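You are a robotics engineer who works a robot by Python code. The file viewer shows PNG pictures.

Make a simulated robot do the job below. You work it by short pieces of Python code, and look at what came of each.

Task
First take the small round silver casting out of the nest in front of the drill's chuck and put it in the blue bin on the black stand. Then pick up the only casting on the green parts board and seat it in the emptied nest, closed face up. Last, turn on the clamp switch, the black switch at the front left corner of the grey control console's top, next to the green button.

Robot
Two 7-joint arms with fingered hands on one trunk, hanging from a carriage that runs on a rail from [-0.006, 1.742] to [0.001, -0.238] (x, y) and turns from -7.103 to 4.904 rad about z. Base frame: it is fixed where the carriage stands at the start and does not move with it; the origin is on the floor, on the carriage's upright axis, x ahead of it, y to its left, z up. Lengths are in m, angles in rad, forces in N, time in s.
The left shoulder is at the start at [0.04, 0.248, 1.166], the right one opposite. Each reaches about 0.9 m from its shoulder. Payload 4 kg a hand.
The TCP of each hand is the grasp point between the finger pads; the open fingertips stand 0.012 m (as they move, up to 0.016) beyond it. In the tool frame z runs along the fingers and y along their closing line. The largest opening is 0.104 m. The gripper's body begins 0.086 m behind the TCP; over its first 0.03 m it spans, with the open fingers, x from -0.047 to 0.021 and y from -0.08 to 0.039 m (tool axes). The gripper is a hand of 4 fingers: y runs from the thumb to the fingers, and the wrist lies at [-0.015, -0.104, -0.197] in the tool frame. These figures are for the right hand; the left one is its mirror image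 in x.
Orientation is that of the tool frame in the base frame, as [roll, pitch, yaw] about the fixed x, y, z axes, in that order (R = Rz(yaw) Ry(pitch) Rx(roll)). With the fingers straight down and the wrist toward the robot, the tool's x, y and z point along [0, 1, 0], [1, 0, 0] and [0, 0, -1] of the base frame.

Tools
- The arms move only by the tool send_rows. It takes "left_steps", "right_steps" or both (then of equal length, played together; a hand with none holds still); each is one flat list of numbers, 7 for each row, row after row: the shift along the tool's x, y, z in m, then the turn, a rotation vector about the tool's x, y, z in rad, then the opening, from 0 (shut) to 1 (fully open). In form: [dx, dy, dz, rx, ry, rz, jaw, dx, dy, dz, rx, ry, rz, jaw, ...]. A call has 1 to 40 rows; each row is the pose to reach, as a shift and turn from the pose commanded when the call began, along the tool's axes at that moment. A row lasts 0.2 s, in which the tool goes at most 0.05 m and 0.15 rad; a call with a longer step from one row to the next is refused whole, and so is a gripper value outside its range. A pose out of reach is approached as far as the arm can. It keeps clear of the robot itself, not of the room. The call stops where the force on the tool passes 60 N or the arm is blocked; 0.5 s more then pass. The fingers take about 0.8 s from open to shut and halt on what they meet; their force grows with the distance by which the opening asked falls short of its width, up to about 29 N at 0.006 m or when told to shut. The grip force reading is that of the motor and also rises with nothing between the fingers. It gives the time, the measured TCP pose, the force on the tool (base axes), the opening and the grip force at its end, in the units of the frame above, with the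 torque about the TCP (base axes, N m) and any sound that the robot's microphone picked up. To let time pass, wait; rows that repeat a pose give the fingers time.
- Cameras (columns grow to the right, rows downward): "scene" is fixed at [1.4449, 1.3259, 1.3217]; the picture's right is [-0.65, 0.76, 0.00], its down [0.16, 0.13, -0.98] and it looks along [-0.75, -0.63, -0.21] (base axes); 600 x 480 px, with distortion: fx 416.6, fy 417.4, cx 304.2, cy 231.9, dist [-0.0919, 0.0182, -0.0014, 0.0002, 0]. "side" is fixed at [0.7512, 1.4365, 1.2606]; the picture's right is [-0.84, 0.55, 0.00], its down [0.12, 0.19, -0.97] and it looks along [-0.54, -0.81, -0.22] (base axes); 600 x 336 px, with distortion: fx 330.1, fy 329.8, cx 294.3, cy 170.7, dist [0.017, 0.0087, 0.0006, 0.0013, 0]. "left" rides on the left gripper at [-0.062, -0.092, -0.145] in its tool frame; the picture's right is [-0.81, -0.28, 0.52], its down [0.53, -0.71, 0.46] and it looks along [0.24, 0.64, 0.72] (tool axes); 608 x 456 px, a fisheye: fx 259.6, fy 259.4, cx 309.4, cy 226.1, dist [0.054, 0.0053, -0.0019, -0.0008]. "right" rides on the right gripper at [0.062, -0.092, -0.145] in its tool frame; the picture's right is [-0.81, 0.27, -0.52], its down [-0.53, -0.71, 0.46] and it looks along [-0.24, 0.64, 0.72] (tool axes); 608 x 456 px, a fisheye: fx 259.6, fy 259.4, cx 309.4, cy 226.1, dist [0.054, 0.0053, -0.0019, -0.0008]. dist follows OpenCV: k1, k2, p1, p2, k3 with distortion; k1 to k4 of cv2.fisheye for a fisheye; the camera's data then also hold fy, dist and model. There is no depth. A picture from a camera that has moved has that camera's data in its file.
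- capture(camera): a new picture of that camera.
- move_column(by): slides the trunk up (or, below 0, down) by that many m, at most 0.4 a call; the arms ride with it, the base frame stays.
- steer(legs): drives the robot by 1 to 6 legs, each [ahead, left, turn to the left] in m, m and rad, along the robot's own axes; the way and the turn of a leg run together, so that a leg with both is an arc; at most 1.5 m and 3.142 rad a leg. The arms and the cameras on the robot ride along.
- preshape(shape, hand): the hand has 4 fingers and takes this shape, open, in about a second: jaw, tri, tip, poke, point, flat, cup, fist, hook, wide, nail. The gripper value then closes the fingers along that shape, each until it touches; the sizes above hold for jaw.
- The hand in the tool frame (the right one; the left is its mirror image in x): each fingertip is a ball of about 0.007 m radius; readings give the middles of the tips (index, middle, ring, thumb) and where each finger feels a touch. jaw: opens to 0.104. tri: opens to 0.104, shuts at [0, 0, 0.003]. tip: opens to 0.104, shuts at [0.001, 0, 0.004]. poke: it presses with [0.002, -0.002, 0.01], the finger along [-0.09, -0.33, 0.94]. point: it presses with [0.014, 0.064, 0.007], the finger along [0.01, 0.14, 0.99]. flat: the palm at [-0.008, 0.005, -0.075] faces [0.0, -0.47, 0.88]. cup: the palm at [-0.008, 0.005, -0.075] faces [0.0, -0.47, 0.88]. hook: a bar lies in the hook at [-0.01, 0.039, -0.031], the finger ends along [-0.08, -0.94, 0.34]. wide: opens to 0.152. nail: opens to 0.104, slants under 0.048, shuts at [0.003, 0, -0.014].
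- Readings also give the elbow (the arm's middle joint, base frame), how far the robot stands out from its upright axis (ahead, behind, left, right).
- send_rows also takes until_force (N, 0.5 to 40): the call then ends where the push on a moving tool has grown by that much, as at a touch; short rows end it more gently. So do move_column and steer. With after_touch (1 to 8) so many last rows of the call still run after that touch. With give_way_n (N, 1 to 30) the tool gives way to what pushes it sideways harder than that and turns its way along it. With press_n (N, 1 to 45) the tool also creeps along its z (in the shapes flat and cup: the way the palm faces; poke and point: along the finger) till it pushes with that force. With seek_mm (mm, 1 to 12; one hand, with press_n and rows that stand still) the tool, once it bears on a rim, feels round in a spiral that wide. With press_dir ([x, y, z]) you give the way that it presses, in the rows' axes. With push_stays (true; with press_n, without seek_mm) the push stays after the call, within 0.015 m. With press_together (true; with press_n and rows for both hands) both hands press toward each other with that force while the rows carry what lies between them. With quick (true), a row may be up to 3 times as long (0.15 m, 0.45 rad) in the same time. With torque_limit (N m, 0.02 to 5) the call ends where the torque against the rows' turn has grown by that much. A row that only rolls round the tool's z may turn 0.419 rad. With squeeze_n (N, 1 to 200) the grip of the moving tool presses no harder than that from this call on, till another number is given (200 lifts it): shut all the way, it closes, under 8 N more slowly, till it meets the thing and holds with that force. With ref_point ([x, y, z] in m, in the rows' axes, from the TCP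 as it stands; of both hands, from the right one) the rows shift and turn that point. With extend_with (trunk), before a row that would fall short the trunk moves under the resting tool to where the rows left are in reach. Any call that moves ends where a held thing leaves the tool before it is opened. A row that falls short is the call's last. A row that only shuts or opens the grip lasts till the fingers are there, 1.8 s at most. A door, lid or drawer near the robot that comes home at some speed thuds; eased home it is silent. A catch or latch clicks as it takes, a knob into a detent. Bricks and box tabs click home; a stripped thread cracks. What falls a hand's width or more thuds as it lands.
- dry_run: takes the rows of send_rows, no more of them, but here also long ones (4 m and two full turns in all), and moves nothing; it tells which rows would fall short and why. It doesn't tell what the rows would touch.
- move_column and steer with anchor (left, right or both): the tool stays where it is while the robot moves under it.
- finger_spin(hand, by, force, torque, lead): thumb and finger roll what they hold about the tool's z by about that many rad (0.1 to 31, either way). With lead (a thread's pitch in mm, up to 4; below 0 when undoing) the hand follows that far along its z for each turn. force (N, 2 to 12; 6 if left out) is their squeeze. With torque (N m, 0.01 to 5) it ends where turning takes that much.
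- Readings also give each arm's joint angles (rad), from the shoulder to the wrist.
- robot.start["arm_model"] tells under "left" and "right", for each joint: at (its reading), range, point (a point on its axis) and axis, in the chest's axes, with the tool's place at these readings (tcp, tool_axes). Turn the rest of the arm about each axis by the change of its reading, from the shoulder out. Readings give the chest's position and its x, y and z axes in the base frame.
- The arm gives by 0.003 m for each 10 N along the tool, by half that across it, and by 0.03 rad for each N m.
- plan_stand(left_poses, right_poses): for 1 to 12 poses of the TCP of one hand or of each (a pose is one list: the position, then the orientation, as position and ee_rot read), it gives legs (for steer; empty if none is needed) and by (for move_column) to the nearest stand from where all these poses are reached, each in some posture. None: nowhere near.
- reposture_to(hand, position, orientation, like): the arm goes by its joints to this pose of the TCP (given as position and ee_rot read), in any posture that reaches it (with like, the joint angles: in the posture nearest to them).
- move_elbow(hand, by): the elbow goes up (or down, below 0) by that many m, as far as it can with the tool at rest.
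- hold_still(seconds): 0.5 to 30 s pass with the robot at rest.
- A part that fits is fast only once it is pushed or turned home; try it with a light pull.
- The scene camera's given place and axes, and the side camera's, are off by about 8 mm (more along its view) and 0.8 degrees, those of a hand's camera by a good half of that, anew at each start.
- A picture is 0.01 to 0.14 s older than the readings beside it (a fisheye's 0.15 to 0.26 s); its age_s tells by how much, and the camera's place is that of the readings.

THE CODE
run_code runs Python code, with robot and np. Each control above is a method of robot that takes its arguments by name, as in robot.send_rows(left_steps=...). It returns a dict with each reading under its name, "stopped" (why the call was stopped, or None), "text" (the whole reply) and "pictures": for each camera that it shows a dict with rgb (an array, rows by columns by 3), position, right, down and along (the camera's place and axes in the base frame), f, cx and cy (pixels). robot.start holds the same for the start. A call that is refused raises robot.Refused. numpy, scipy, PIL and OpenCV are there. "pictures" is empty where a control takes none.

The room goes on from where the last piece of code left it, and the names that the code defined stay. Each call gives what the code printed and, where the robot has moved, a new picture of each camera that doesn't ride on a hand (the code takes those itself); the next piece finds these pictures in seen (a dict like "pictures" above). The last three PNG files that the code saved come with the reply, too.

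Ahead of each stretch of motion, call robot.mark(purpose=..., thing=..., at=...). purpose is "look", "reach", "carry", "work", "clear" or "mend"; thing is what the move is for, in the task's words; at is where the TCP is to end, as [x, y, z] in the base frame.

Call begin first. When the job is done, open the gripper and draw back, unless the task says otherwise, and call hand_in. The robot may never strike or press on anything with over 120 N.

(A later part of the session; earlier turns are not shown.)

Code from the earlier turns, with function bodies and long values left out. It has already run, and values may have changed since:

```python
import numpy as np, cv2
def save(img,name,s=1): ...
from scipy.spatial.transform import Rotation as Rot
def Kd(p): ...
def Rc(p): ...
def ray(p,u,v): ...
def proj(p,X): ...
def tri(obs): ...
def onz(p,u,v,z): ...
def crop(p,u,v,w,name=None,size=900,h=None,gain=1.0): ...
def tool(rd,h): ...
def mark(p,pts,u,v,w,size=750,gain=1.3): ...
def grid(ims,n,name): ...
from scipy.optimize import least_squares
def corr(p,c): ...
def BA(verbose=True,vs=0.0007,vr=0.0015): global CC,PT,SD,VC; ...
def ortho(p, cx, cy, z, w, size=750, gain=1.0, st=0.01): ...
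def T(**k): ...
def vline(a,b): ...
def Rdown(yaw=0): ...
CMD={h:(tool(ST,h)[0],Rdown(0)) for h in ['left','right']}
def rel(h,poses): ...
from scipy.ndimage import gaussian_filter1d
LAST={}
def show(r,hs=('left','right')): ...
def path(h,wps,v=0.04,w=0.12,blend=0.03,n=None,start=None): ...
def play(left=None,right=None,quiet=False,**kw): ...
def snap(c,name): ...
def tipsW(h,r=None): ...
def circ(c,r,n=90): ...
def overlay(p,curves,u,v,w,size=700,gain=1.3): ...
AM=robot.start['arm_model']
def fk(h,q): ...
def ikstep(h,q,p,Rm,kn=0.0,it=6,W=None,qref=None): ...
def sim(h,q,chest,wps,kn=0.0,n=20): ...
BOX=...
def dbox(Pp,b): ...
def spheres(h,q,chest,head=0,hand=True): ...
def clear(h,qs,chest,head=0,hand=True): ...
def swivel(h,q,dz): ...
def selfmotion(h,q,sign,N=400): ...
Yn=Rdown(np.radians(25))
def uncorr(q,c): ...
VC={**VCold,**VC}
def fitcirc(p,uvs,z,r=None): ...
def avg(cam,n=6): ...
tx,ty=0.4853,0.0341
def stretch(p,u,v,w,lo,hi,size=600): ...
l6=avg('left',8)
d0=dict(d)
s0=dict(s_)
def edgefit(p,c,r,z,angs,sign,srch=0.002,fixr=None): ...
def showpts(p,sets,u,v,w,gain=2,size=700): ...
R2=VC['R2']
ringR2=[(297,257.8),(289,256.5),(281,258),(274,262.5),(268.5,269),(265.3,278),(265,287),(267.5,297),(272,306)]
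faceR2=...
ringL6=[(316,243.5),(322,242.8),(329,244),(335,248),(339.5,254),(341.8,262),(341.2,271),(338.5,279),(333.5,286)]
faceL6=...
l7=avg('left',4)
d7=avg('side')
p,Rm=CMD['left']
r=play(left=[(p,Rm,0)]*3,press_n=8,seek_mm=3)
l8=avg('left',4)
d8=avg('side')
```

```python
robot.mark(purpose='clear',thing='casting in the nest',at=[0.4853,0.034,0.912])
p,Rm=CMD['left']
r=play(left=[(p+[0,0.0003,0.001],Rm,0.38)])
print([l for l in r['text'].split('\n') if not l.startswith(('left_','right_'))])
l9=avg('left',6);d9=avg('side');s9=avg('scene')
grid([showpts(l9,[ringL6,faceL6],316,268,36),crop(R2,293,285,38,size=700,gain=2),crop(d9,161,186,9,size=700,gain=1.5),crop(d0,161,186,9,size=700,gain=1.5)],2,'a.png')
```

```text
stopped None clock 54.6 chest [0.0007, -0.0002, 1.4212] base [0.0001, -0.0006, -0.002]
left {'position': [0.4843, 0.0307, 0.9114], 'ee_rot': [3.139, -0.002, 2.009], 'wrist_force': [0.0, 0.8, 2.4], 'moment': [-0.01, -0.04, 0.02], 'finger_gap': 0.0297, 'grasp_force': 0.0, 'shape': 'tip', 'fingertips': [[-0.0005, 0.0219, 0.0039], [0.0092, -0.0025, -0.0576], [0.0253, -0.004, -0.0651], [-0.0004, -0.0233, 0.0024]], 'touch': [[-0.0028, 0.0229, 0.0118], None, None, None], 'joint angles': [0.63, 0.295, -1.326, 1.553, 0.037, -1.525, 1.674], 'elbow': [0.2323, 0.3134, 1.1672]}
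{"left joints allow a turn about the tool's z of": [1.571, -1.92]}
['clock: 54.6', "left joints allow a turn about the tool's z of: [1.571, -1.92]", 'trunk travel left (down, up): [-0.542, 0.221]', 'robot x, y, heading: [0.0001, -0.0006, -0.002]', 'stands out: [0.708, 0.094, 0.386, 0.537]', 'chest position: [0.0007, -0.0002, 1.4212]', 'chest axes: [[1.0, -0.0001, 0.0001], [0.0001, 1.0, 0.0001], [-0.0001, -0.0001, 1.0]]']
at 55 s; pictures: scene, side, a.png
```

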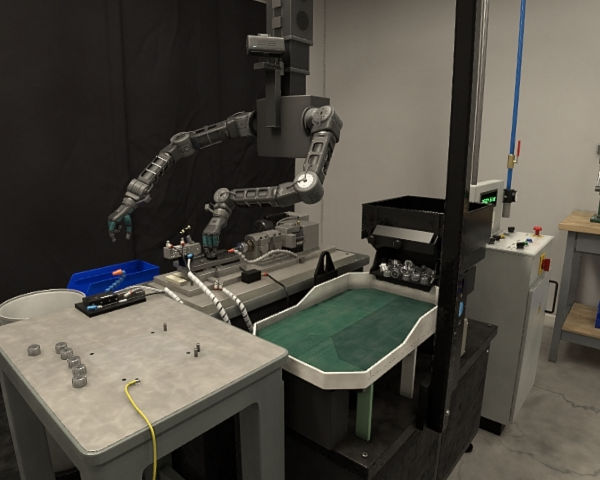

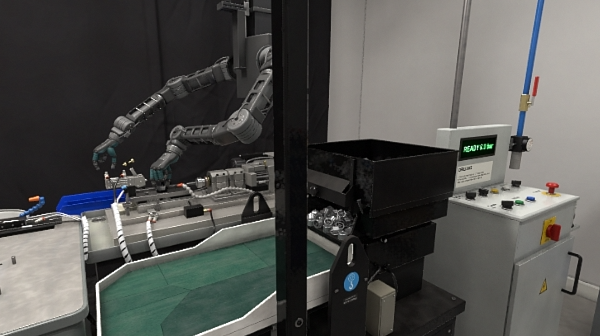

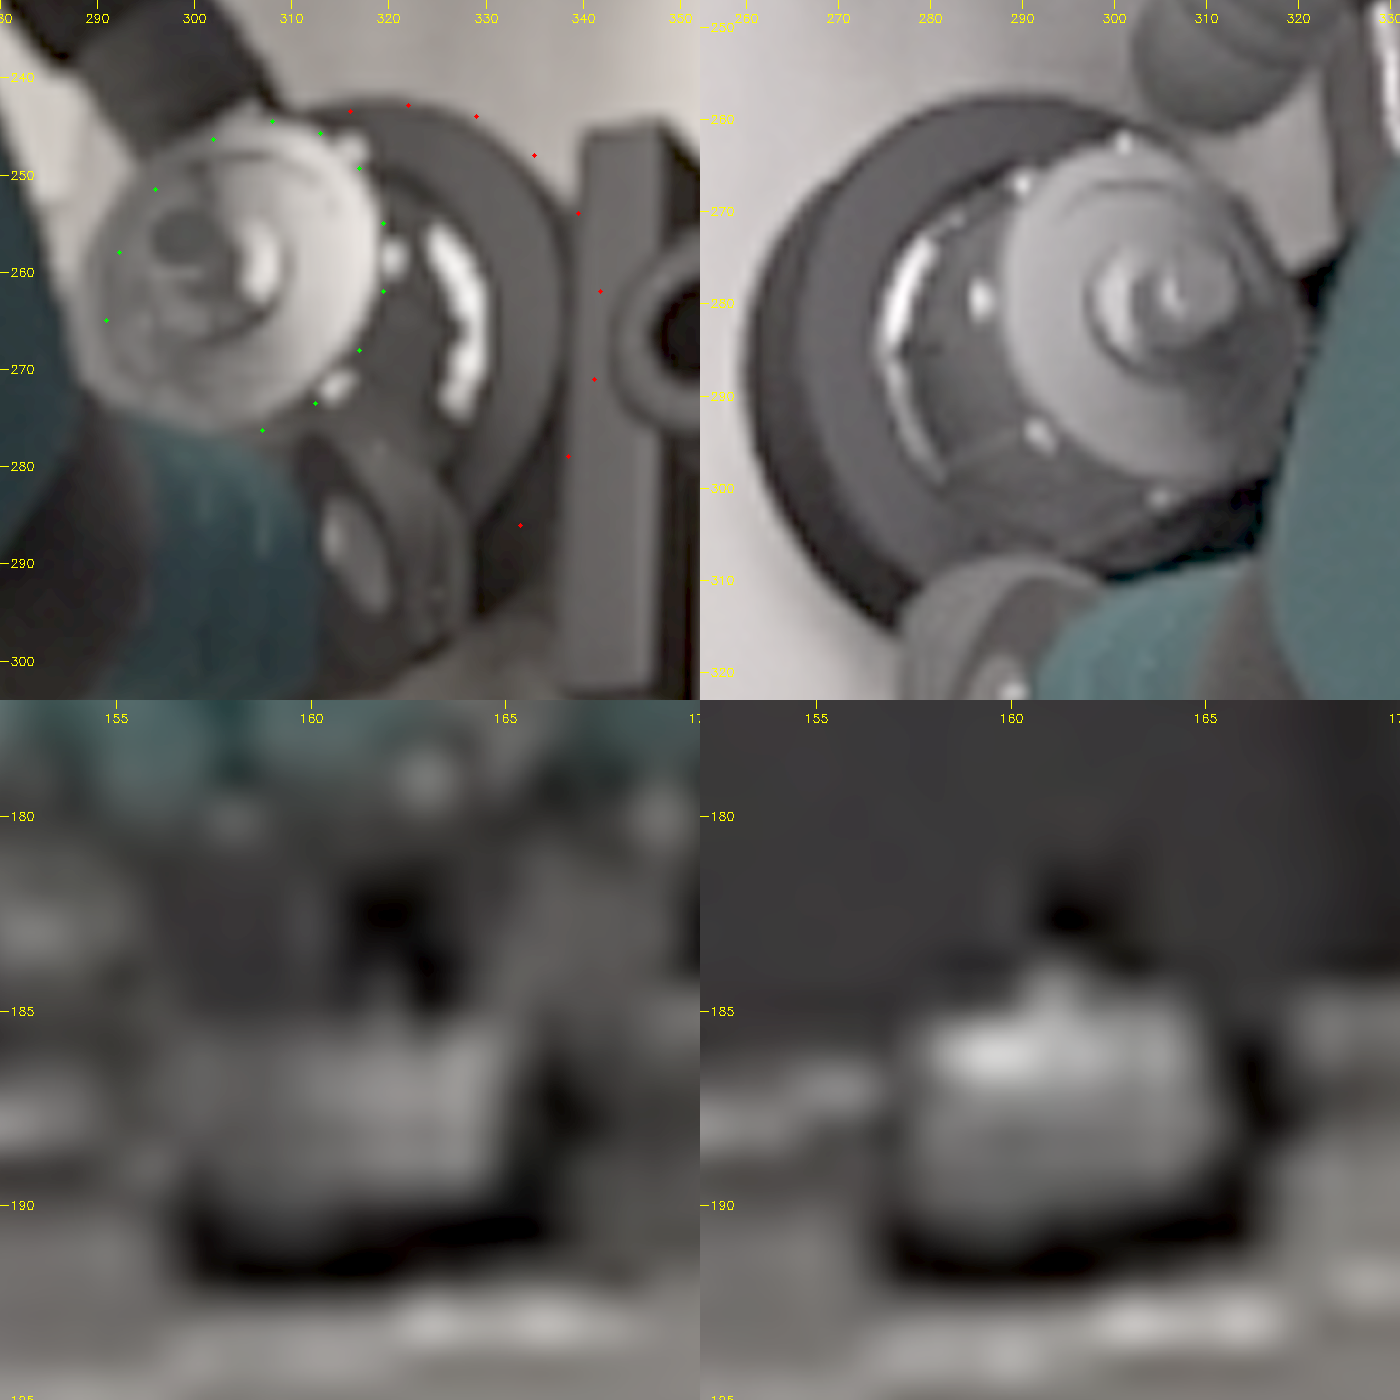

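```python
robot.mark(purpose='clear',thing='casting in the nest',at=[0.484,0.034,0.955])
CMD['left']=(CMD['left'][0],Yn)
p=np.array([0.4843,0.0307,0.9114]);CMD['left']=(p-[0,0,0.0007],Yn)
ps=[(p+[0,0.0008,0.002],Yn,0.40),(p+[0,0.0015,0.003],Yn,0.40),(p+[0,0.002,0.005],Yn,0.40),(p+[0,0.003,0.011],Yn,0.40),(p+[0,0.003,0.022],Yn,0.40),(p+[0,0.003,0.036],Yn,0.40),(p+[0,0.003,0.044],Yn,0.40)]
r=play(left=ps)
l10=avg('left',6);d10=avg('side',8);s10=avg('scene',8)
uv=proj(l10,[0.4853,0.0333,0.902])[0]
grid([crop(l10,uv[0],uv[1],32,size=600,gain=2),crop(d10,161,186,9,size=600,gain=1.5),crop(s10,211,254,9,size=600,gain=1.7),crop(VC['R1'],256,308,28,size=600,gain=1.5),crop(d0,161,186,9,size=600,gain=1.5),crop(s0,211,254,9,size=600,gain=1.7)],3,'a.png')
```

```text
stopped None clock 56.5 chest [0.0006, -0.0001, 1.4212] base [0.0001, -0.0006, -0.002]
left {'position': [0.485, 0.0345, 0.9546], 'ee_rot': [3.141, -0.002, 2.009], 'wrist_force': [0.0, -0.9, -0.8], 'moment': [-0.01, 0.0, 0.0], 'finger_gap': 0.0416, 'grasp_force': 0.0, 'shape': 'tip', 'fingertips': [[0.0004, 0.0281, 0.0048], [0.0088, -0.0038, -0.0476], [0.025, -0.0074, -0.0555], [0.0002, -0.0293, 0.0034]], 'joint angles': [0.653, 0.328, -1.281, 1.674, 0.07, -1.621, 1.627], 'elbow': [0.2379, 0.3254, 1.1761]}
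{"left joints allow a turn about the tool's z of": [4.363, -1.571]}
at 57 s; pictures: scene, side, a.png
```

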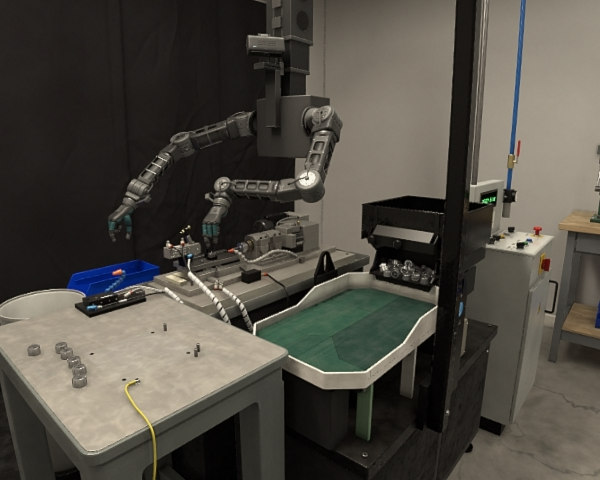

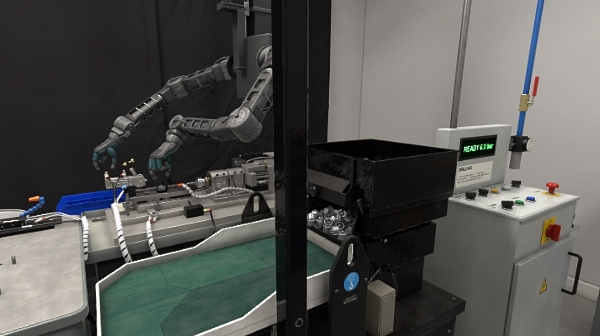

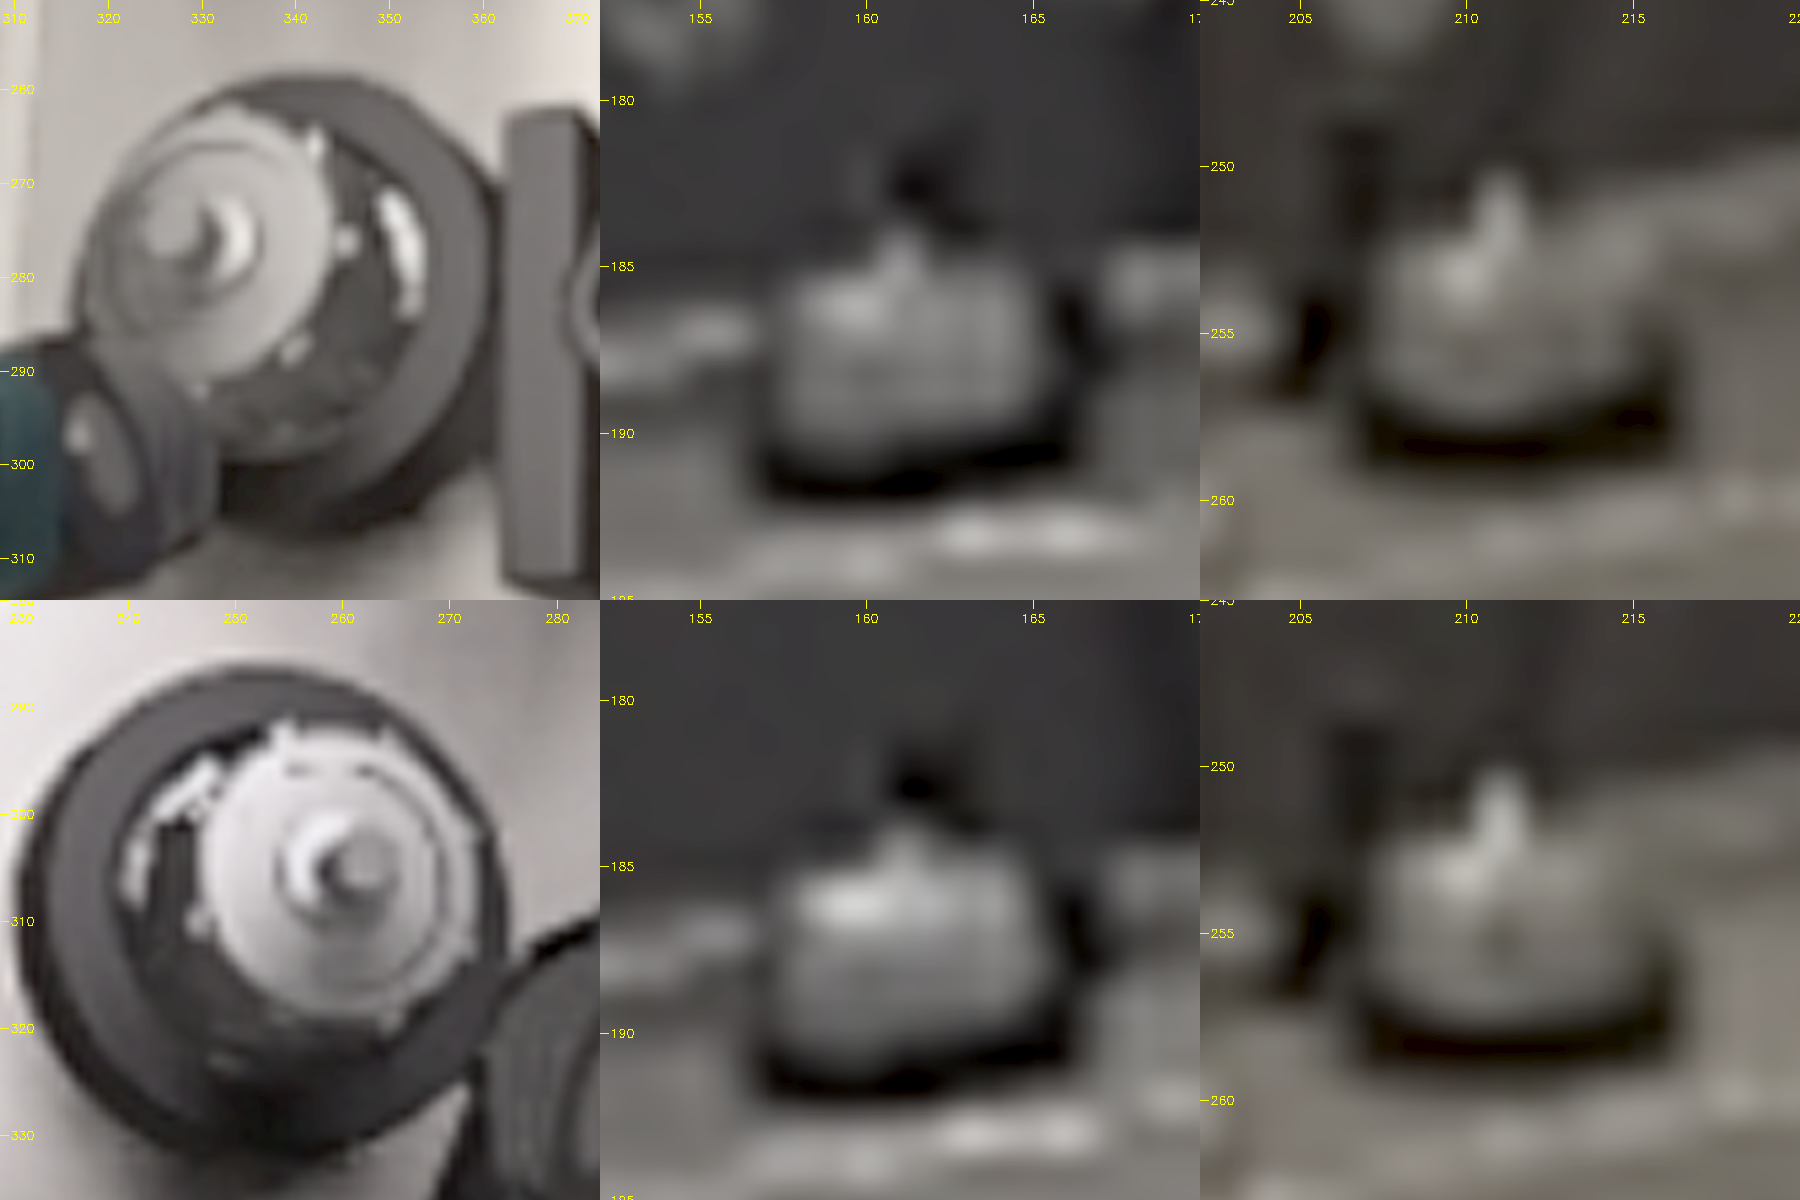

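```python
def reg(a,b,u,v,w,h):
    ga=cv2.cvtColor(a['rgb'],cv2.COLOR_RGB2GRAY).astype(np.float32);gb=cv2.cvtColor(b['rgb'],cv2.COLOR_RGB2GRAY).astype(np.float32)
    from scipy.ndimage import map_coordinates
    yy,xx=np.mgrid[v-h:v+h+.1:.5,u-w:u+w+.1:.5];A=map_coordinates(ga,[yy,xx],order=3)
    def f(x): B=map_coordinates(gb,[yy+x[1],xx+x[0]],order=3);return (A-x[2]*B-x[3]).ravel()
    return least_squares(f,[0.01,0.01,1,0]).x[:2]
print('shift px side',reg(d0,d10,161,185,4,2),'scene',reg(s0,s10,210.5,252,3.5,2.5))
ch=np.array(LAST['chest position']);ql=np.array(LAST['left_joint angles']);qr=np.array(LAST['right_joint angles'])
def margin(h,qs):
    rg=np.array(AM[h]['range']);qs=np.array(qs);return np.minimum(qs-rg[:,0],rg[:,1]-qs).min(0).round(2)
def ext(h,q):
    o=spheres(h,q,np.zeros(3));return dict(ahead=round((o[:,0]+o[:,3]).max(),3),side=round((np.abs(o[:,1])+o[:,3]).max(),3),low=round((o[:,2]-o[:,3]).min(),3),rad=round((np.hypot(o[:,0],o[:,1])+o[:,3]).max(),3))
for pr,yw in (((0.36,-0.10,1.20),45),((0.36,-0.05,1.20),45),((0.35,-0.10,1.17),45),((0.36,-0.3,1.17),0)):
    qs=sim('right',qr,ch,[(pr,Rdown(np.radians(yw)))],n=25);print('R',pr,yw,qs[-1].round(2),margin('right',qs),ext('right',qs[-1]),(fk('right',qs[-1])[2][3]).round(2),np.linalg.norm(fk('right',qs[-1])[0]+ch-pr).round(4),clear('right',qs,ch))
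for pl,yw in (((0.36,0.2,1.2),0),((0.38,0.3,1.17),0),((0.40,0.35,1.2),25),((0.36,0.15,1.17),-20)):
    qs=sim('left',ql,ch,[((0.475,0.04,1.03),Yn),(pl,Rdown(np.radians(yw)))],n=15);print('L',pl,yw,qs[-1].round(2),margin('left',qs),ext('left',qs[-1]),(fk('left',qs[-1])[2][3]).round(2),np.linalg.norm(fk('left',qs[-1])[0]+ch-pl).round(4),clear('left',qs,ch))
grid([crop(d10,505,200,25,size=750,gain=1.2),crop(s10,518,243,18,size=750,gain=1.2)],2,'a.png')
```

```text
shift px side [-0.0377  0.1181] scene [0.0006 0.0081]
R (0.36, -0.1, 1.2) 45 [ 1.57  1.11 -1.67  2.51 -2.08  1.01 -2.38] [1.39 1.27 0.77 0.   0.55 1.   0.6 ] {'ahead': np.float64(0.428), 'side': np.float64(0.604), 'low': np.float64(-0.242), 'rad': np.float64(0.645)} [ 0.21 -0.53 -0.  ] 0.0054 {}
R (0.36, -0.05, 1.2) 45 [ 1.56  0.91 -1.64  2.47 -2.14  1.09 -2.22] [1.41 1.27 0.77 0.04 0.52 0.92 0.67] {'ahead': np.float64(0.423), 'side': np.float64(0.563), 'low': np.float64(-0.241), 'rad': np.float64(0.63)} [ 0.26 -0.49 -0.01] 0.0 {}
R (0.35, -0.1, 1.17) 45 [ 1.5   1.12 -1.71  2.51 -2.21  0.99 -2.34] [1.47 1.27 0.77 0.   0.51 1.02 0.64] {'ahead': np.float64(0.425), 'side': np.float64(0.605), 'low': np.float64(-0.273), 'rad': np.float64(0.644)} [ 0.21 -0.53 -0.02] 0.0135 {'drill': 0.15}
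R (0.36, -0.3, 1.17) 0 [ 1.39  1.74 -1.64  2.51 -2.34  1.07 -2.04] [1.57 0.83 0.78 0.   0.41 0.93 0.7 ] {'ahead': np.float64(0.44), 'side': np.float64(0.651), 'low': np.float64(-0.278), 'rad': np.float64(0.652)} [ 0.02 -0.57  0.  ] 0.0603 {}
L (0.36, 0.2, 1.2) 0 [ 0.67  1.23 -0.79  2.51  0.75 -1.58  1.25] [1.81 0.73 1.29 0.   2.11 0.19 1.38] {'ahead': np.float64(0.459), 'side': np.float64(0.625), 'low': np.float64(-0.26), 'rad': np.float64(0.642)} [ 0.14  0.55 -0.09] 0.0667 {'hopper': 0.074, 'drill': 0.085, 'clamp': 0.017, 'chute': 0.123}
L (0.38, 0.3, 1.17) 0 [ 0.61  1.7  -0.85  2.51  0.82 -1.02  1.17] [1.75 0.73 1.29 0.   2.04 0.22 1.38] {'ahead': np.float64(0.449), 'side': np.float64(0.651), 'low': np.float64(-0.273), 'rad': np.float64(0.653)} [0.05 0.57 0.03] 0.0294 {'hopper': 0.068, 'drill': 0.085, 'clamp': 0.017, 'chute': 0.118}
L (0.4, 0.35, 1.2) 25 [ 0.54  1.65 -0.65  2.51  0.88 -1.33  1.45] [1.7  0.73 1.29 0.   1.98 0.18 1.38] {'ahead': np.float64(0.449), 'side': np.float64(0.651), 'low': np.float64(-0.241), 'rad': np.float64(0.654)} [0.06 0.57 0.02] 0.0 {'hopper': 0.068, 'drill': 0.085, 'clamp': 0.017, 'chute': 0.118}
L (0.36, 0.15, 1.17) -20 [ 0.74  1.15 -0.98  2.51  0.71 -1.38  1.  ] [1.81 0.73 1.29 0.   2.15 0.22 1.38] {'ahead': np.float64(0.45), 'side': np.float64(0.612), 'low': np.float64(-0.287), 'rad': np.float64(0.635)} [ 0.16  0.53 -0.1 ] 0.0439 {'hopper': 0.077, 'drill': 0.085, 'clamp': 0.017, 'chute': 0.125}
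at 57 s; pictures: a.png
```

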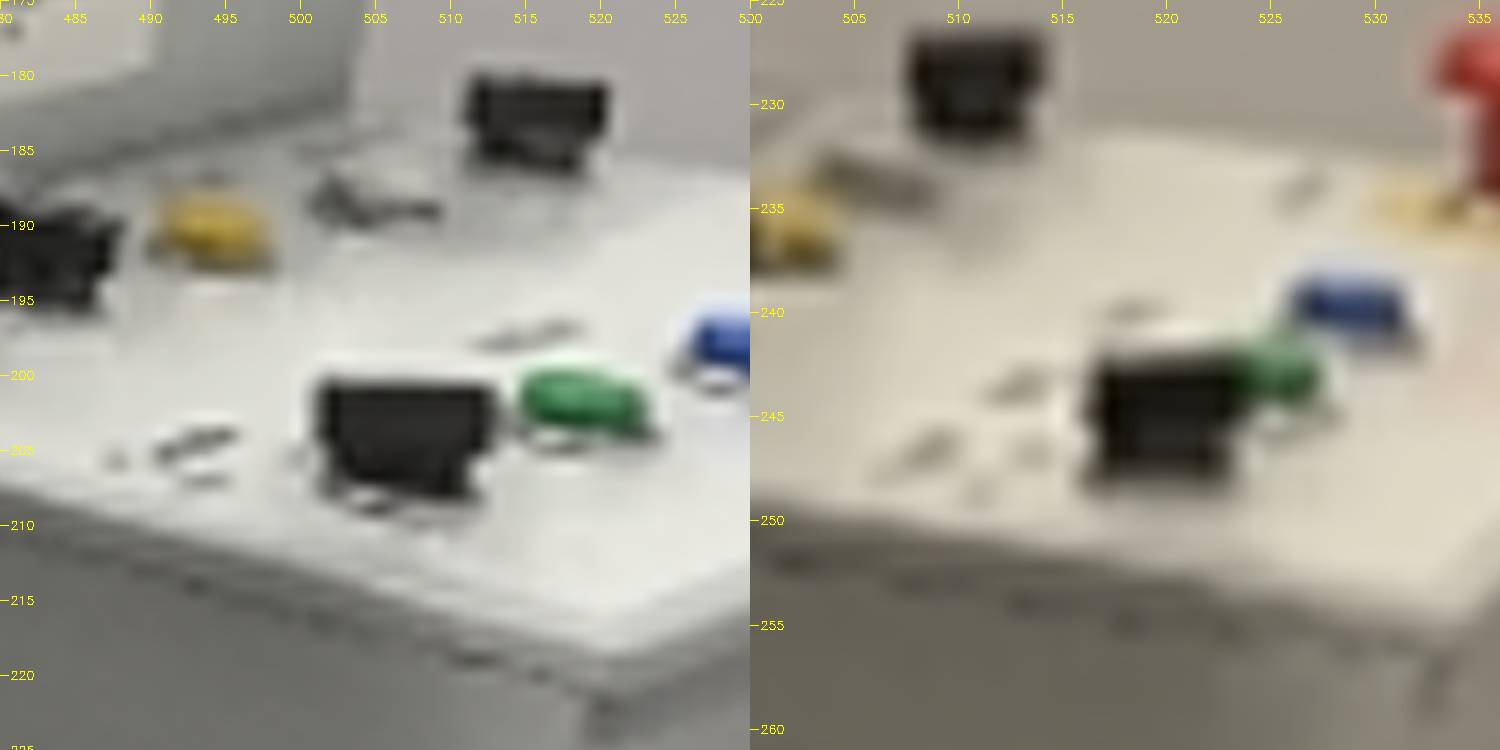

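```python
def Rz(a): return Rot.from_euler('z',a).as_matrix()
def tochest(p,Rm,Y,H,cz): return Rz(-H)@(np.array(p)-[0,Y,cz]),Rz(-H)@Rm
SW=np.array([-0.452,0.93,0.915]);Z3=np.zeros(3)
for cz,pr,pl,Y,H in ((1.62,(0.35,-0.12,-0.42),(0.37,0.30,-0.40),0.86,180),(1.58,(0.35,-0.10,-0.38),(0.39,0.30,-0.37),0.88,180),(1.58,(0.35,-0.10,-0.38),(0.39,0.30,-0.37),0.92,195)):
    H=np.radians(H);print('--- cz',cz,Y,H)
    qR=sim('right',qr,Z3,[(pr,Rdown(np.radians(45)))],n=20);qL=sim('left',ql,Z3,[(pl,Rdown(np.radians(0)))],n=20)
    print('R',qR[-1].round(2),margin('right',qR),ext('right',qR[-1]));print('L',qL[-1].round(2),margin('left',qL),ext('left',qL[-1]))
    print('tuck',clear('right',qR,[0,0,cz]),clear('left',qL,[0,0,cz]))
    res={}
    for y,h in [(0,h) for h in np.linspace(0,np.pi,25)]+[(y,np.pi) for y in np.linspace(0,Y,40)]+[(Y,h) for h in np.linspace(np.pi,H,4)]:
        for hd,q in (('right',qR[-1]),('left',qL[-1])):
            for k,v in clear(hd,[q],[0,y,cz],h).items(): res[hd+' '+k]=min(res.get(hd+' '+k,9),v)
    print('travel',res)
    wps=[tochest(SW+[0,0,0.09],Rdown(np.radians(225)),Y,H,cz),tochest(SW,Rdown(np.radians(225)),Y,H,cz)]
    qa=sim('right',qR[-1],Z3,wps,n=10);qb=sim('right',qa[-1],Z3,[tochest(SW,Rdown(np.radians(130)),Y,H,cz)],n=20)
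    print('appr',qa[-1].round(2),margin('right',qa),clear('right',qa,[0,Y,cz],H,hand=False));print('turn',qb[-1].round(2),margin('right',qb),clear('right',qb,[0,Y,cz],H,hand=False))
```

```text
--- cz 1.62 0.86 3.141592653589793
R [ 1.11  1.07 -1.86  2.29 -2.74  0.74 -2.26] [1.78 1.27 0.71 0.22 0.12 1.26 0.68] {'ahead': np.float64(0.413), 'side': np.float64(0.597), 'low': np.float64(-0.44), 'rad': np.float64(0.633)}
L [ 0.51  1.48 -1.24  2.38  0.25 -0.91  1.38] [1.66 0.78 1.29 0.14 2.61 0.39 1.39] {'ahead': np.float64(0.425), 'side': np.float64(0.647), 'low': np.float64(-0.42), 'rad': np.float64(0.652)}
tuck {} {'clamp': 0.119}
travel {'left hopper': 0.092, 'right hopper': 0.085, 'right pipe': 0.062, 'right display': 0.02, 'left pipe': 0.102, 'left display': 0.097}
appr [ 0.7   0.36 -1.76  1.   -2.86  0.18 -2.29] [1.85 0.76 0.71 0.29 0.   1.29 0.71] {'hopper': 0.061, 'console': 0.105}
turn [ 0.72 -0.05 -1.94  0.7  -2.69  1.17 -0.78] [1.47 0.35 0.45 0.66 0.   0.84 0.67] {'hopper': 0.003, 'pipe': 0.085, 'display': 0.03, 'console': 0.102}
--- cz 1.58 0.88 3.141592653589793
R [ 1.19  1.04 -1.84  2.37 -2.65  0.84 -2.25] [1.76 1.27 0.73 0.15 0.21 1.17 0.68] {'ahead': np.float64(0.413), 'side': np.float64(0.591), 'low': np.float64(-0.4), 'rad': np.float64(0.634)}
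L [ 0.56  1.49 -1.17  2.39  0.4  -0.94  1.29] [1.71 0.78 1.29 0.13 2.46 0.39 1.39] {'ahead': np.float64(0.445), 'side': np.float64(0.647), 'low': np.float64(-0.39), 'rad': np.float64(0.653)}
tuck {} {'clamp': 0.087}
travel {'left hopper': 0.082, 'right hopper': 0.085, 'right pipe': 0.062, 'right display': 0.02, 'left pipe': 0.074, 'left display': 0.074}
appr [ 0.78  0.41 -1.81  1.19 -2.86  0.31 -2.22] [1.8  0.81 0.71 0.22 0.   1.2  0.76] {'hopper': 0.061, 'console': 0.105}
turn [ 0.78  0.01 -1.9   0.91 -2.7   1.32 -0.77] [1.67 0.41 0.49 0.88 0.   0.69 0.81] {'hopper': 0.003, 'pipe': 0.085, 'display': 0.03, 'console': 0.102}
--- cz 1.58 0.92 3.4033920413889427
R [ 1.19  1.04 -1.84  2.37 -2.65  0.84 -2.25] [1.76 1.27 0.73 0.15 0.21 1.17 0.68] {'ahead': np.float64(0.413), 'side': np.float64(0.591), 'low': np.float64(-0.4), 'rad': np.float64(0.634)}
L [ 0.56  1.49 -1.17  2.39  0.4  -0.94  1.29] [1.71 0.78 1.29 0.13 2.46 0.39 1.39] {'ahead': np.float64(0.445), 'side': np.float64(0.647), 'low': np.float64(-0.39), 'rad': np.float64(0.653)}
tuck {} {'clamp': 0.087}
travel {'left hopper': 0.082, 'right hopper': 0.085, 'right pipe': 0.062, 'right display': 0.02, 'left pipe': 0.047, 'left display': 0.044}
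appr [ 0.37  0.58 -1.24  1.36 -2.86  0.46 -2.4 ] [1.52 0.98 0.72 0.2  0.   1.19 0.6 ] {'hopper': 0.057, 'console': 0.105}
turn [ 0.73  0.2  -1.77  1.07 -2.71  1.43 -0.64] [1.33 0.6  0.64 1.03 0.   0.58 0.66] {'hopper': 0.004, 'pipe': 0.085, 'display': 0.03, 'console': 0.104}
at 57 s; pictures: none, as the robot has not moved
```

```python
BOX['hopper']=((-0.285,0.44,0.7),(0.125,0.868,1.108))
def evalplan(cz,pr,yr,pl,yl,Y,Hd,like=None,verbose=True):
    H=np.radians(Hd)
    qR=sim('right',qr,Z3,[(pr,Rdown(np.radians(yr)))],n=12);qL=sim('left',ql,Z3,[(pl,Rdown(np.radians(yl)))],n=12)
    qR0=qR[-1] if like is None else like
    res={}
    for y,h in [(0,h) for h in np.linspace(0,H-2*np.pi,12)]+[(y,H) for y in np.linspace(0,Y,30)]:
        for hd,q in (('right',qR0),('left',qL[-1])):
            for k,v in clear(hd,[q],[0,y,cz],h).items(): res[hd[0]+' '+k]=min(res.get(hd[0]+' '+k,9),v)
    wps=[tochest(SW+[0,0,0.09],Rdown(np.radians(225)),Y,H,cz),tochest(SW,Rdown(np.radians(225)),Y,H,cz)]
    qa=sim('right',qR0,Z3,wps,n=8);qb=sim('right',qa[-1],Z3,[tochest(SW,Rdown(np.radians(130)),Y,H,cz)],n=12)
    print('H',Hd,'Y',Y,'cz',cz,'pr',pr,'| travel',{k:v for k,v in res.items() if v<0.1})
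    print('    tuck marg',margin('right',qR).min(),margin('left',qL).min(),'work marg',margin('right',qa+qb),clear('right',qa+qb,[0,Y,cz],H,hand=False))
    return qR,qL,qa,qb
for Hd,Y,pr,yr in ((200,1.0,(0.36,-0.03,-0.38),25),(200,1.1,(0.36,-0.03,-0.38),25),(210,1.05,(0.40,0.0,-0.38),15),(210,1.15,(0.40,0.0,-0.38),15),(215,1.1,(0.42,0.02,-0.38),10)):
    for cz in (1.58,):
        evalplan(cz,pr,yr,(0.45,0.33,-0.38),0,Y,Hd)
```

```text
H 200 Y 1.0 cz 1.58 pr (0.36, -0.03, -0.38) | travel {'r pipe': -0.012, 'r hopper': 0.092, 'r display': 0.02, 'l hopper': 0.075}
    tuck marg 0.06 0.33 work marg [1.74 0.44 0.71 0.28 0.   0.56 1.15] {'hopper': 0.022, 'pipe': 0.085, 'display': 0.03, 'console': 0.104}
H 200 Y 1.1 cz 1.58 pr (0.36, -0.03, -0.38) | travel {'r pipe': -0.012, 'r hopper': 0.092, 'r display': 0.02, 'l hopper': 0.075, 'l display': 0.041}
    tuck marg 0.06 0.33 work marg [1.83 0.   0.61 0.08 0.   0.61 1.2 ] {'hopper': 0.021, 'pipe': 0.105, 'display': 0.046, 'console': 0.097}
H 210 Y 1.05 cz 1.58 pr (0.4, 0.0, -0.38) | travel {'r pipe': -0.061, 'r hopper': 0.091, 'r display': 0.02, 'l hopper': 0.072}
    tuck marg 0.12 0.33 work marg [1.84 0.48 0.58 0.41 0.   0.53 1.35] {'hopper': 0.024, 'pipe': 0.085, 'display': 0.03, 'console': 0.102}
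H 210 Y 1.15 cz 1.58 pr (0.4, 0.0, -0.38) | travel {'r pipe': -0.061, 'r hopper': 0.091, 'r display': 0.02, 'l hopper': 0.072}
    tuck marg 0.12 0.33 work marg [1.77 0.   0.52 0.   0.   0.7  1.33] {'hopper': 0.02, 'pipe': 0.108, 'display': 0.046, 'console': 0.061}
H 215 Y 1.1 cz 1.58 pr (0.42, 0.02, -0.38) | travel {'r pipe': -0.069, 'r hopper': 0.084, 'r display': 0.024, 'l hopper': 0.072}
    tuck marg 0.15 0.33 work marg [1.85 0.38 0.4  0.5  0.   0.59 1.41] {'hopper': 0.023, 'pipe': 0.085, 'display': 0.03, 'console': 0.101}
at 57 s; pictures: none, as the robot has not moved
```

```python
def evalq(qR0,cz,Y,Hd,qL0):
    H=np.radians(Hd);res={}
    for y,h in [(0,h) for h in np.linspace(0,H-2*np.pi,10)]+[(y,H) for y in np.linspace(0,Y,25)]:
        for hd,q in (('right',qR0),('left',qL0)):
            for k,v in clear(hd,[q],[0,y,cz],h).items(): res[hd[0]+' '+k]=min(res.get(hd[0]+' '+k,9),v)
    wps=[tochest(SW+[0,0,0.09],Rdown(np.radians(225)),Y,H,cz),tochest(SW,Rdown(np.radians(225)),Y,H,cz)]
    qa=sim('right',qR0,Z3,wps,n=6);qb=sim('right',qa[-1],Z3,[tochest(SW,Rdown(np.radians(130)),Y,H,cz)],n=10)
    qi=[qr+(qR0-qr)*s for s in np.linspace(0,1,15)];tcp=np.array([fk('right',q)[0] for q in qi]);u=(tcp[-1]-tcp[0]);u/=np.linalg.norm(u)
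    print(qR0.round(2),'elb',fk('right',qR0)[2][3].round(2),'dev %.2f low %.2f'%(np.linalg.norm(np.cross(tcp-tcp[0],u),axis=1).max(),tcp[:,2].min()),{k:v for k,v in res.items() if v<0.1})
    print('     work',margin('right',qa+qb),clear('right',qa+qb,[0,Y,cz],H,hand=False))
cz=1.58
qL0=sim('left',ql,Z3,[((0.46,0.28,-0.36),Rdown(0))],n=12)[-1];print(qL0.round(2),ext('left',qL0))
for pr,Y,Hd in (((0.45,-0.08,-0.34),1.08,225),):
    q0=sim('right',qr,Z3,[(pr,Rdown(0))],n=12)[-1];smr=selfmotion('right',q0,-1)
    for q in smr[20::15][:11]: evalq(q,cz,Y,Hd,qL0)
```

```text
[ 0.66  1.28 -1.1   2.21  0.54 -1.04  1.13] {'ahead': np.float64(0.515), 'side': np.float64(0.629), 'low': np.float64(-0.38), 'rad': np.float64(0.643)}
[ 0.99  0.72 -1.43  2.17 -2.7   1.51 -1.72] elb [ 0.26 -0.44 -0.14] dev 0.06 low -0.49 {'r pipe': -0.078, 'r display': 0.06, 'l hopper': 0.092}
     work [1.81 0.71 0.66 0.36 0.   0.47 1.3 ] {'hopper': 0.025, 'pipe': 0.085, 'display': 0.03, 'console': 0.103}
[ 0.81  0.68 -1.25  2.17 -2.78  1.56 -1.84] elb [ 0.24 -0.43 -0.18] dev 0.07 low -0.49 {'r pipe': -0.078, 'r display': 0.06, 'l hopper': 0.092}
     work [1.72 0.7  0.86 0.36 0.   0.44 1.18] {'hopper': 0.025, 'pipe': 0.085, 'display': 0.03, 'console': 0.104}
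at 57 s; pictures: none, as the robot has not moved
```

```python
cz=ch[2]
def evalB(pr,yr,pl,Y,Hd=180,cz=cz):
    H=np.radians(Hd)
    qR=sim('right',qr,Z3,[(pr,Rdown(np.radians(yr)))],n=15);qL=sim('left',ql,Z3,[((0.478,0.04,1.03-cz),Yn),(pl,Yn)],n=10)
    res={}
    for y,h in [(0,h) for h in np.linspace(0,np.pi,16)]+[(0,-h) for h in np.linspace(0,np.pi,16)]+[(y,np.pi) for y in np.linspace(0,Y,40)]+[(Y,h) for h in np.linspace(np.pi,H,4)]:
        for hd,q in (('right',qR[-1]),('left',qL[-1])):
            for k,v in clear(hd,[q],[0,y,cz],h).items(): res[hd[0]+' '+k]=min(res.get(hd[0]+' '+k,9),v)
    print('Y',Y,'H',Hd,pr,yr,'tuck',margin('right',qR).min(),margin('left',qL).min(),clear('left',qL[10:],[0,0,cz]),'travel',res)
    for y0,y1 in ((225,130),(315,220)):
        wps=[tochest(SW+[0,0,0.09],Rdown(np.radians(y0)),Y,H,cz),tochest(SW,Rdown(np.radians(y0)),Y,H,cz)]
        qa=sim('right',qR[-1],Z3,wps,n=10);qb=sim('right',qa[-1],Z3,[tochest(SW,Rdown(np.radians(y1)),Y,H,cz)],n=12)
        print('    ',y0,margin('right',qa+qb),clear('right',qa+qb,[0,Y,cz],H,hand=False))
for Y in (0.85,0.92,1.0): evalB((0.36,0.0,-0.185),45,(0.45,0.42,-0.185),Y)
evalB((0.36,0.0,-0.185),45,(0.45,0.42,-0.185),0.98,195)
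```

```text
Y 0.85 H 180 (0.36, 0.0, -0.185) 45 tuck 0.12 0.18 {'hopper': 0.075, 'drill': 0.133, 'clamp': 0.059, 'chute': 0.123} travel {'l hopper': 0.108, 'r hopper': 0.129, 'l display': 0.136, 'l pipe': 0.132, 'r pipe': 0.052, 'r display': 0.056}
     225 [1.39 0.76 0.7  0.13 0.   0.26 0.64] {'hopper': 0.018, 'pipe': 0.085, 'display': 0.03, 'console': 0.102}
     315 [1.39 0.36 0.83 0.16 0.2  0.41 0.  ] {'hopper': 0.063, 'pipe': 0.13, 'display': 0.072, 'console': 0.098}
Y 0.92 H 180 (0.36, 0.0, -0.185) 45 tuck 0.12 0.18 {'hopper': 0.075, 'drill': 0.133, 'clamp': 0.059, 'chute': 0.123} travel {'l hopper': 0.108, 'r hopper': 0.129, 'l display': 0.136, 'l pipe': 0.078, 'r pipe': 0.052, 'r display': 0.056}
     225 [1.39 0.56 0.7  0.14 0.   0.23 0.76] {'hopper': 0.018, 'pipe': 0.085, 'display': 0.03, 'console': 0.103}
     315 [0. 0. 0. 0. 0. 0. 0.] {'post': -0.055, 'pipe': 0.092, 'display': 0.048, 'console': 0.111}
Y 1.0 H 180 (0.36, 0.0, -0.185) 45 tuck 0.12 0.18 {'hopper': 0.075, 'drill': 0.133, 'clamp': 0.059, 'chute': 0.123} travel {'l hopper': 0.108, 'r hopper': 0.129, 'l display': 0.09, 'l pipe': 0.045, 'r pipe': 0.052, 'r display': 0.056}
     225 [1.39 0.3  0.69 0.16 0.   0.24 0.85] {'hopper': 0.018, 'pipe': 0.085, 'display': 0.03, 'console': 0.104}
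     315 [0. 0. 0. 0. 0. 0. 0.] {'post': -0.053, 'pipe': 0.143, 'display': 0.097}
Y 0.98 H 195 (0.36, 0.0, -0.185) 45 tuck 0.12 0.18 {'hopper': 0.075, 'drill': 0.133, 'clamp': 0.059, 'chute': 0.123} travel {'l hopper': 0.108, 'r hopper': 0.124, 'l display': 0.106, 'l pipe': 0.053, 'r pipe': 0.052, 'r display': 0.056}
     225 [1.38 0.66 0.7  0.13 0.   0.14 0.88] {'hopper': 0.018, 'pipe': 0.085, 'display': 0.03, 'console': 0.103}
     315 [1.39 0.7  0.79 0.15 0.   0.61 0.  ] {'hopper': 0.062, 'display': 0.106, 'console': 0.104}
at 57 s; pictures: none, as the robot has not moved
```

```python
qRt=sim('right',qr,Z3,[((0.36,0.0,-0.185),Rdown(np.radians(45)))],n=15)[-1];print(qRt.round(2))
for Y,Hd in ((0.72,180),(0.78,180),(0.85,180),(0.8,170),(0.85,195)):
    H=np.radians(Hd)
    wps=[tochest(SW+[0,0,0.09],Rdown(np.radians(225)),Y,H,cz),tochest(SW,Rdown(np.radians(225)),Y,H,cz)]
    qa=sim('right',qRt,Z3,wps,n=10);qb=sim('right',qa[-1],Z3,[tochest(SW,Rdown(np.radians(130)),Y,H,cz)],n=12)
    print(Y,Hd,clear('right',qa+qb,[0,Y,cz],H,hand=False))
    for q in (qa[9],qa[-1],qb[3],qb[7],qb[-1]): print('    ',q.round(2),(Rz(H)@fk('right',q)[2][3]+[0,Y,cz]).round(2))
```

```text
[ 1.62  0.71 -1.57  2.4  -2.06  1.18 -2.13]
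0.72 180 {'hopper': 0.018, 'pipe': 0.085, 'display': 0.03, 'console': 0.102}
     [ 1.31  1.15 -1.92  2.01 -2.19  0.48 -2.78] [-0.19  1.25  1.37]
     [ 1.11  1.02 -1.9   1.8  -2.39  0.34 -2.66] [-0.21  1.23  1.33]
     [ 0.75  1.01 -1.51  1.91 -2.86  0.78 -1.93] [-0.18  1.23  1.28]
     [ 0.72  0.88 -1.49  1.92 -2.86  1.24 -1.44] [-0.19  1.2   1.25]
     [ 0.76  0.71 -1.49  1.81 -2.85  1.61 -1.02] [-0.22  1.16  1.23]
0.78 180 {'hopper': 0.018, 'pipe': 0.085, 'display': 0.03, 'console': 0.102}
     [ 1.28  1.01 -1.88  2.02 -2.36  0.57 -2.54] [-0.23  1.29  1.36]
     [ 1.09  0.9  -1.87  1.81 -2.56  0.44 -2.45] [-0.24  1.26  1.31]
     [ 0.81  0.86 -1.58  1.9  -2.86  0.9  -1.85] [-0.21  1.25  1.26]
     [ 0.82  0.72 -1.62  1.87 -2.86  1.34 -1.35] [-0.23  1.22  1.24]
     [ 0.81  0.55 -1.55  1.73 -2.82  1.69 -0.96] [-0.25  1.17  1.22]
0.85 180 {'hopper': 0.018, 'pipe': 0.085, 'display': 0.03, 'console': 0.102}
     [ 1.26  0.82 -1.86  1.99 -2.47  0.68 -2.36] [-0.27  1.32  1.34]
     [ 1.08  0.73 -1.86  1.78 -2.65  0.55 -2.3 ] [-0.27  1.29  1.29]
     [ 0.87  0.68 -1.66  1.84 -2.86  1.02 -1.77] [-0.25  1.28  1.24]
     [ 0.9   0.52 -1.7   1.78 -2.86  1.43 -1.27] [-0.27  1.23  1.23]
     [ 0.83  0.36 -1.57  1.61 -2.81  1.75 -0.92] [-0.27  1.18  1.21]
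0.8 170 {'hopper': 0.018, 'pipe': 0.085, 'display': 0.03, 'console': 0.102}
     [ 1.31  0.72 -1.87  1.87 -2.24  0.59 -2.64] [-0.21  1.28  1.34]
     [ 1.14  0.63 -1.89  1.66 -2.38  0.46 -2.62] [-0.21  1.26  1.3 ]
     [ 0.86  0.62 -1.6   1.76 -2.86  0.91 -2.  ] [-0.18  1.25  1.24]
     [ 0.86  0.48 -1.63  1.72 -2.86  1.32 -1.47] [-0.2   1.21  1.22]
     [ 0.84  0.31 -1.58  1.56 -2.85  1.66 -1.07] [-0.22  1.16  1.21]
0.85 195 {'hopper': 0.019, 'pipe': 0.085, 'display': 0.03, 'console': 0.102}
     [ 1.21  1.17 -1.88  2.19 -2.68  0.69 -2.15] [-0.31  1.32  1.36]
     [ 0.99  1.05 -1.84  1.97 -2.86  0.59 -2.01] [-0.32  1.3   1.31]
     [ 0.82  0.96 -1.68  2.03 -2.86  1.07 -1.52] [-0.31  1.28  1.27]
     [ 0.86  0.8  -1.71  1.96 -2.86  1.48 -1.07] [-0.34  1.23  1.26]
     [ 0.79  0.64 -1.56  1.81 -2.73  1.79 -0.72] [-0.34  1.19  1.23]
at 57 s; pictures: none, as the robot has not moved
```

```python
def evalC(Hd,Y,pl,yl,cz=cz,xr=-0.35,dy=None):
    H=np.radians(Hd)
    # travel pose of the right hand: over the switch's y, drawn back in x
    pr,Rr_=tochest([xr,0.95,1.235],Rdown(np.radians(225)),Y,H,cz)
    qR=sim('right',qr,Z3,[(pr,Rr_)],n=15);qL=sim('left',ql,Z3,[((0.478,0.04,1.03-cz),Yn),(pl,Rdown(np.radians(yl)))],n=10)
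    res={}
    for y,h in [(0,h) for h in np.linspace(0,H,16)]+[(y,H) for y in np.linspace(0,Y,40)]:
        for hd,q in (('right',qR[-1]),('left',qL[-1])):
            for k,v in clear(hd,[q],[0,y,cz],h).items(): res[hd[0]+' '+k]=min(res.get(hd[0]+' '+k,9),v)
    wps=[tochest(SW+[0,0,0.09],Rdown(np.radians(225)),Y,H,cz),tochest(SW,Rdown(np.radians(225)),Y,H,cz)]
    qa=sim('right',qR[-1],Z3,wps,n=10);qb=sim('right',qa[-1],Z3,[tochest(SW,Rdown(np.radians(130)),Y,H,cz)],n=12)
    print('H',Hd,'Y',Y,pr.round(3),'tuck',margin('right',qR),margin('left',qL).min(),clear('left',qL[10:],[0,0,cz]).get('hopper'),{k:v for k,v in res.items() if v<0.1})
    print('     ',margin('right',qa+qb),clear('right',qa+qb,[0,Y,cz],H,hand=False),qa[-1].round(2),qb[-1].round(2))
evalC(135,0.70,(0.33,0.60,-0.185),45)
evalC(150,0.70,(0.40,0.50,-0.185),35)
evalC(150,0.78,(0.38,0.55,-0.185),35)
evalC(160,0.70,(0.44,0.42,-0.185),25)
evalC(160,0.78,(0.42,0.46,-0.185),25)
evalC(165,0.66,(0.45,0.36,-0.185),25)
```

```text
H 135 Y 0.7 [ 0.424  0.071 -0.186] tuck [1.34 0.88 0.72 0.57 0.71 1.03 0.  ] 0.03 0.06 {'l pipe': 0.074, 'l display': 0.084, 'r pipe': 0.056, 'r display': 0.061}
      [1.43 0.22 0.67 0.7  0.22 0.77 0.  ] {'hopper': 0.001, 'pipe': 0.085, 'display': 0.03, 'console': 0.105} [ 0.98 -0.06 -1.54  0.84 -1.56  0.75 -3.  ] [ 1.06 -0.18 -1.89  1.11 -2.65  1.24 -1.35]
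H 150 Y 0.7 [ 0.428 -0.042 -0.186] tuck [1.29 1.24 0.73 0.41 0.71 1.12 0.  ] 0.1 0.068 {'l pipe': 0.098, 'r pipe': 0.059, 'r display': 0.058}
      [1.32 0.55 0.61 0.45 0.14 0.63 0.  ] {'hopper': 0.009, 'pipe': 0.085, 'display': 0.03, 'console': 0.105} [ 1.14  0.35 -1.82  1.28 -1.56  0.49 -3.  ] [ 1.03  0.14 -1.79  1.38 -2.72  1.38 -1.23]
H 150 Y 0.78 [ 0.388  0.028 -0.186] tuck [1.28 1.06 0.74 0.35 0.67 1.13 0.08] 0.09 0.065 {'l pipe': 0.072, 'l display': 0.094, 'r pipe': 0.062, 'r display': 0.055}
      [1.32 0.37 0.25 0.4  0.1  0.54 0.  ] {'hopper': 0.012, 'pipe': 0.085, 'display': 0.03, 'console': 0.105} [ 1.4   0.09 -2.26  1.33 -1.6   0.2  -3.  ] [ 0.97 -0.03 -1.77  1.29 -2.76  1.47 -1.2 ]
H 160 Y 0.7 [ 0.414 -0.115 -0.186] tuck [1.26 1.29 0.74 0.26 0.71 1.11 0.  ] 0.15 0.074 {'r pipe': 0.06, 'r display': 0.056}
      [1.3  0.76 0.22 0.29 0.07 0.54 0.  ] {'hopper': 0.014, 'pipe': 0.085, 'display': 0.03, 'console': 0.105} [ 1.44  0.46 -2.29  1.49 -1.56  0.15 -3.  ] [ 0.98  0.36 -1.71  1.54 -2.77  1.47 -1.16]
H 160 Y 0.78 [ 0.387 -0.04  -0.186] tuck [1.27 1.29 0.75 0.22 0.66 1.1  0.2 ] 0.12 0.072 {'l pipe': 0.074, 'r pipe': 0.062, 'r display': 0.055}
      [1.31 0.57 0.65 0.25 0.   0.43 0.06] {'hopper': 0.015, 'pipe': 0.085, 'display': 0.03, 'console': 0.103} [ 1.17  0.45 -1.91  1.51 -2.09  0.42 -2.94] [ 0.86  0.17 -1.61  1.44 -2.86  1.58 -1.18]
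H 165 Y 0.66 [ 0.413 -0.19  -0.186] tuck [1.26 1.23 0.73 0.23 0.71 1.08 0.  ] 0.15 0.077 {'r pipe': 0.058, 'r display': 0.059}
      [1.3  0.95 0.39 0.26 0.06 0.56 0.  ] {'hopper': 0.013, 'pipe': 0.085, 'display': 0.03, 'console': 0.105} [ 1.31  0.72 -2.08  1.54 -1.56  0.26 -3.  ] [ 0.93  0.55 -1.64  1.64 -2.8   1.45 -1.17]
at 57 s; pictures: none, as the robot has not moved
```

```python
for c_ in (1.421,1.34):
    for Hd,Y in ((168,0.74),(172,0.76),(178,0.76)):
        print(c_,end=' ');evalC(Hd,Y,(0.44,0.42,1.235-c_),25,cz=c_)
```

```text
1.421 H 168 Y 0.74 [ 0.386 -0.133 -0.186] tuck [1.27 1.3  0.75 0.11 0.67 1.08 0.1 ] 0.15 0.074 {'r pipe': 0.062, 'r display': 0.055}
      [1.31 0.83 0.67 0.14 0.   0.42 0.11] {'hopper': 0.018, 'pipe': 0.085, 'display': 0.03, 'console': 0.102} [ 1.16  0.71 -1.9   1.64 -2.15  0.39 -2.9 ] [ 0.83  0.43 -1.55  1.62 -2.86  1.59 -1.14]
1.421 H 172 Y 0.76 [ 0.373 -0.139 -0.186] tuck [1.28 1.27 0.75 0.05 0.65 1.06 0.2 ] 0.15 0.074 {'r pipe': 0.062, 'r display': 0.055}
      [1.32 0.85 0.69 0.08 0.   0.37 0.21] {'hopper': 0.018, 'pipe': 0.085, 'display': 0.03, 'console': 0.102} [ 1.13  0.76 -1.88  1.7  -2.32  0.41 -2.72] [ 0.82  0.45 -1.55  1.65 -2.86  1.63 -1.08]
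1.421 H 178 Y 0.76 [ 0.356 -0.178 -0.186] tuck [1.29 1.13 0.76 0.   0.63 1.04 0.22] 0.15 0.074 {'r pipe': 0.048, 'r display': 0.056}
      [1.34 0.97 0.7  0.03 0.   0.35 0.23] {'hopper': 0.018, 'pipe': 0.085, 'display': 0.03, 'console': 0.102} [ 1.09  0.9  -1.86  1.79 -2.46  0.41 -2.58] [ 0.8   0.57 -1.54  1.73 -2.84  1.66 -1.01]
1.34 H 168 Y 0.74 [ 0.386 -0.133 -0.105] tuck [1.14 1.29 0.76 0.16 0.68 0.94 0.07] 0.02 0.038 {'r pipe': 0.062, 'r display': 0.055}
      [1.18 0.88 0.71 0.17 0.05 0.25 0.08] {'hopper': 0.018, 'pipe': 0.085, 'display': 0.03, 'console': 0.105} [ 1.29  0.8  -1.86  1.83 -2.07  0.52 -2.9 ] [ 0.9   0.48 -1.46  1.81 -2.8   1.76 -1.2 ]
1.34 H 172 Y 0.76 [ 0.373 -0.139 -0.105] tuck [1.13 1.26 0.76 0.09 0.67 0.92 0.17] 0.02 0.038 {'r pipe': 0.062, 'r display': 0.055}
      [1.18 0.91 0.71 0.1  0.04 0.21 0.18] {'hopper': 0.018, 'pipe': 0.085, 'display': 0.03, 'console': 0.105} [ 1.27  0.86 -1.85  1.89 -2.2   0.54 -2.75] [ 0.88  0.51 -1.45  1.84 -2.79  1.8  -1.14]
1.34 H 178 Y 0.76 [ 0.356 -0.178 -0.105] tuck [1.13 1.14 0.77 0.01 0.66 0.88 0.2 ] 0.02 0.038 {'r pipe': 0.062, 'r display': 0.055}
      [1.18 1.03 0.71 0.02 0.03 0.19 0.2 ] {'hopper': 0.018, 'pipe': 0.085, 'display': 0.03, 'console': 0.105} [ 1.25  1.01 -1.85  1.98 -2.3   0.54 -2.65] [ 0.87  0.63 -1.45  1.92 -2.76  1.82 -1.06]
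at 57 s; pictures: none, as the robot has not moved
```

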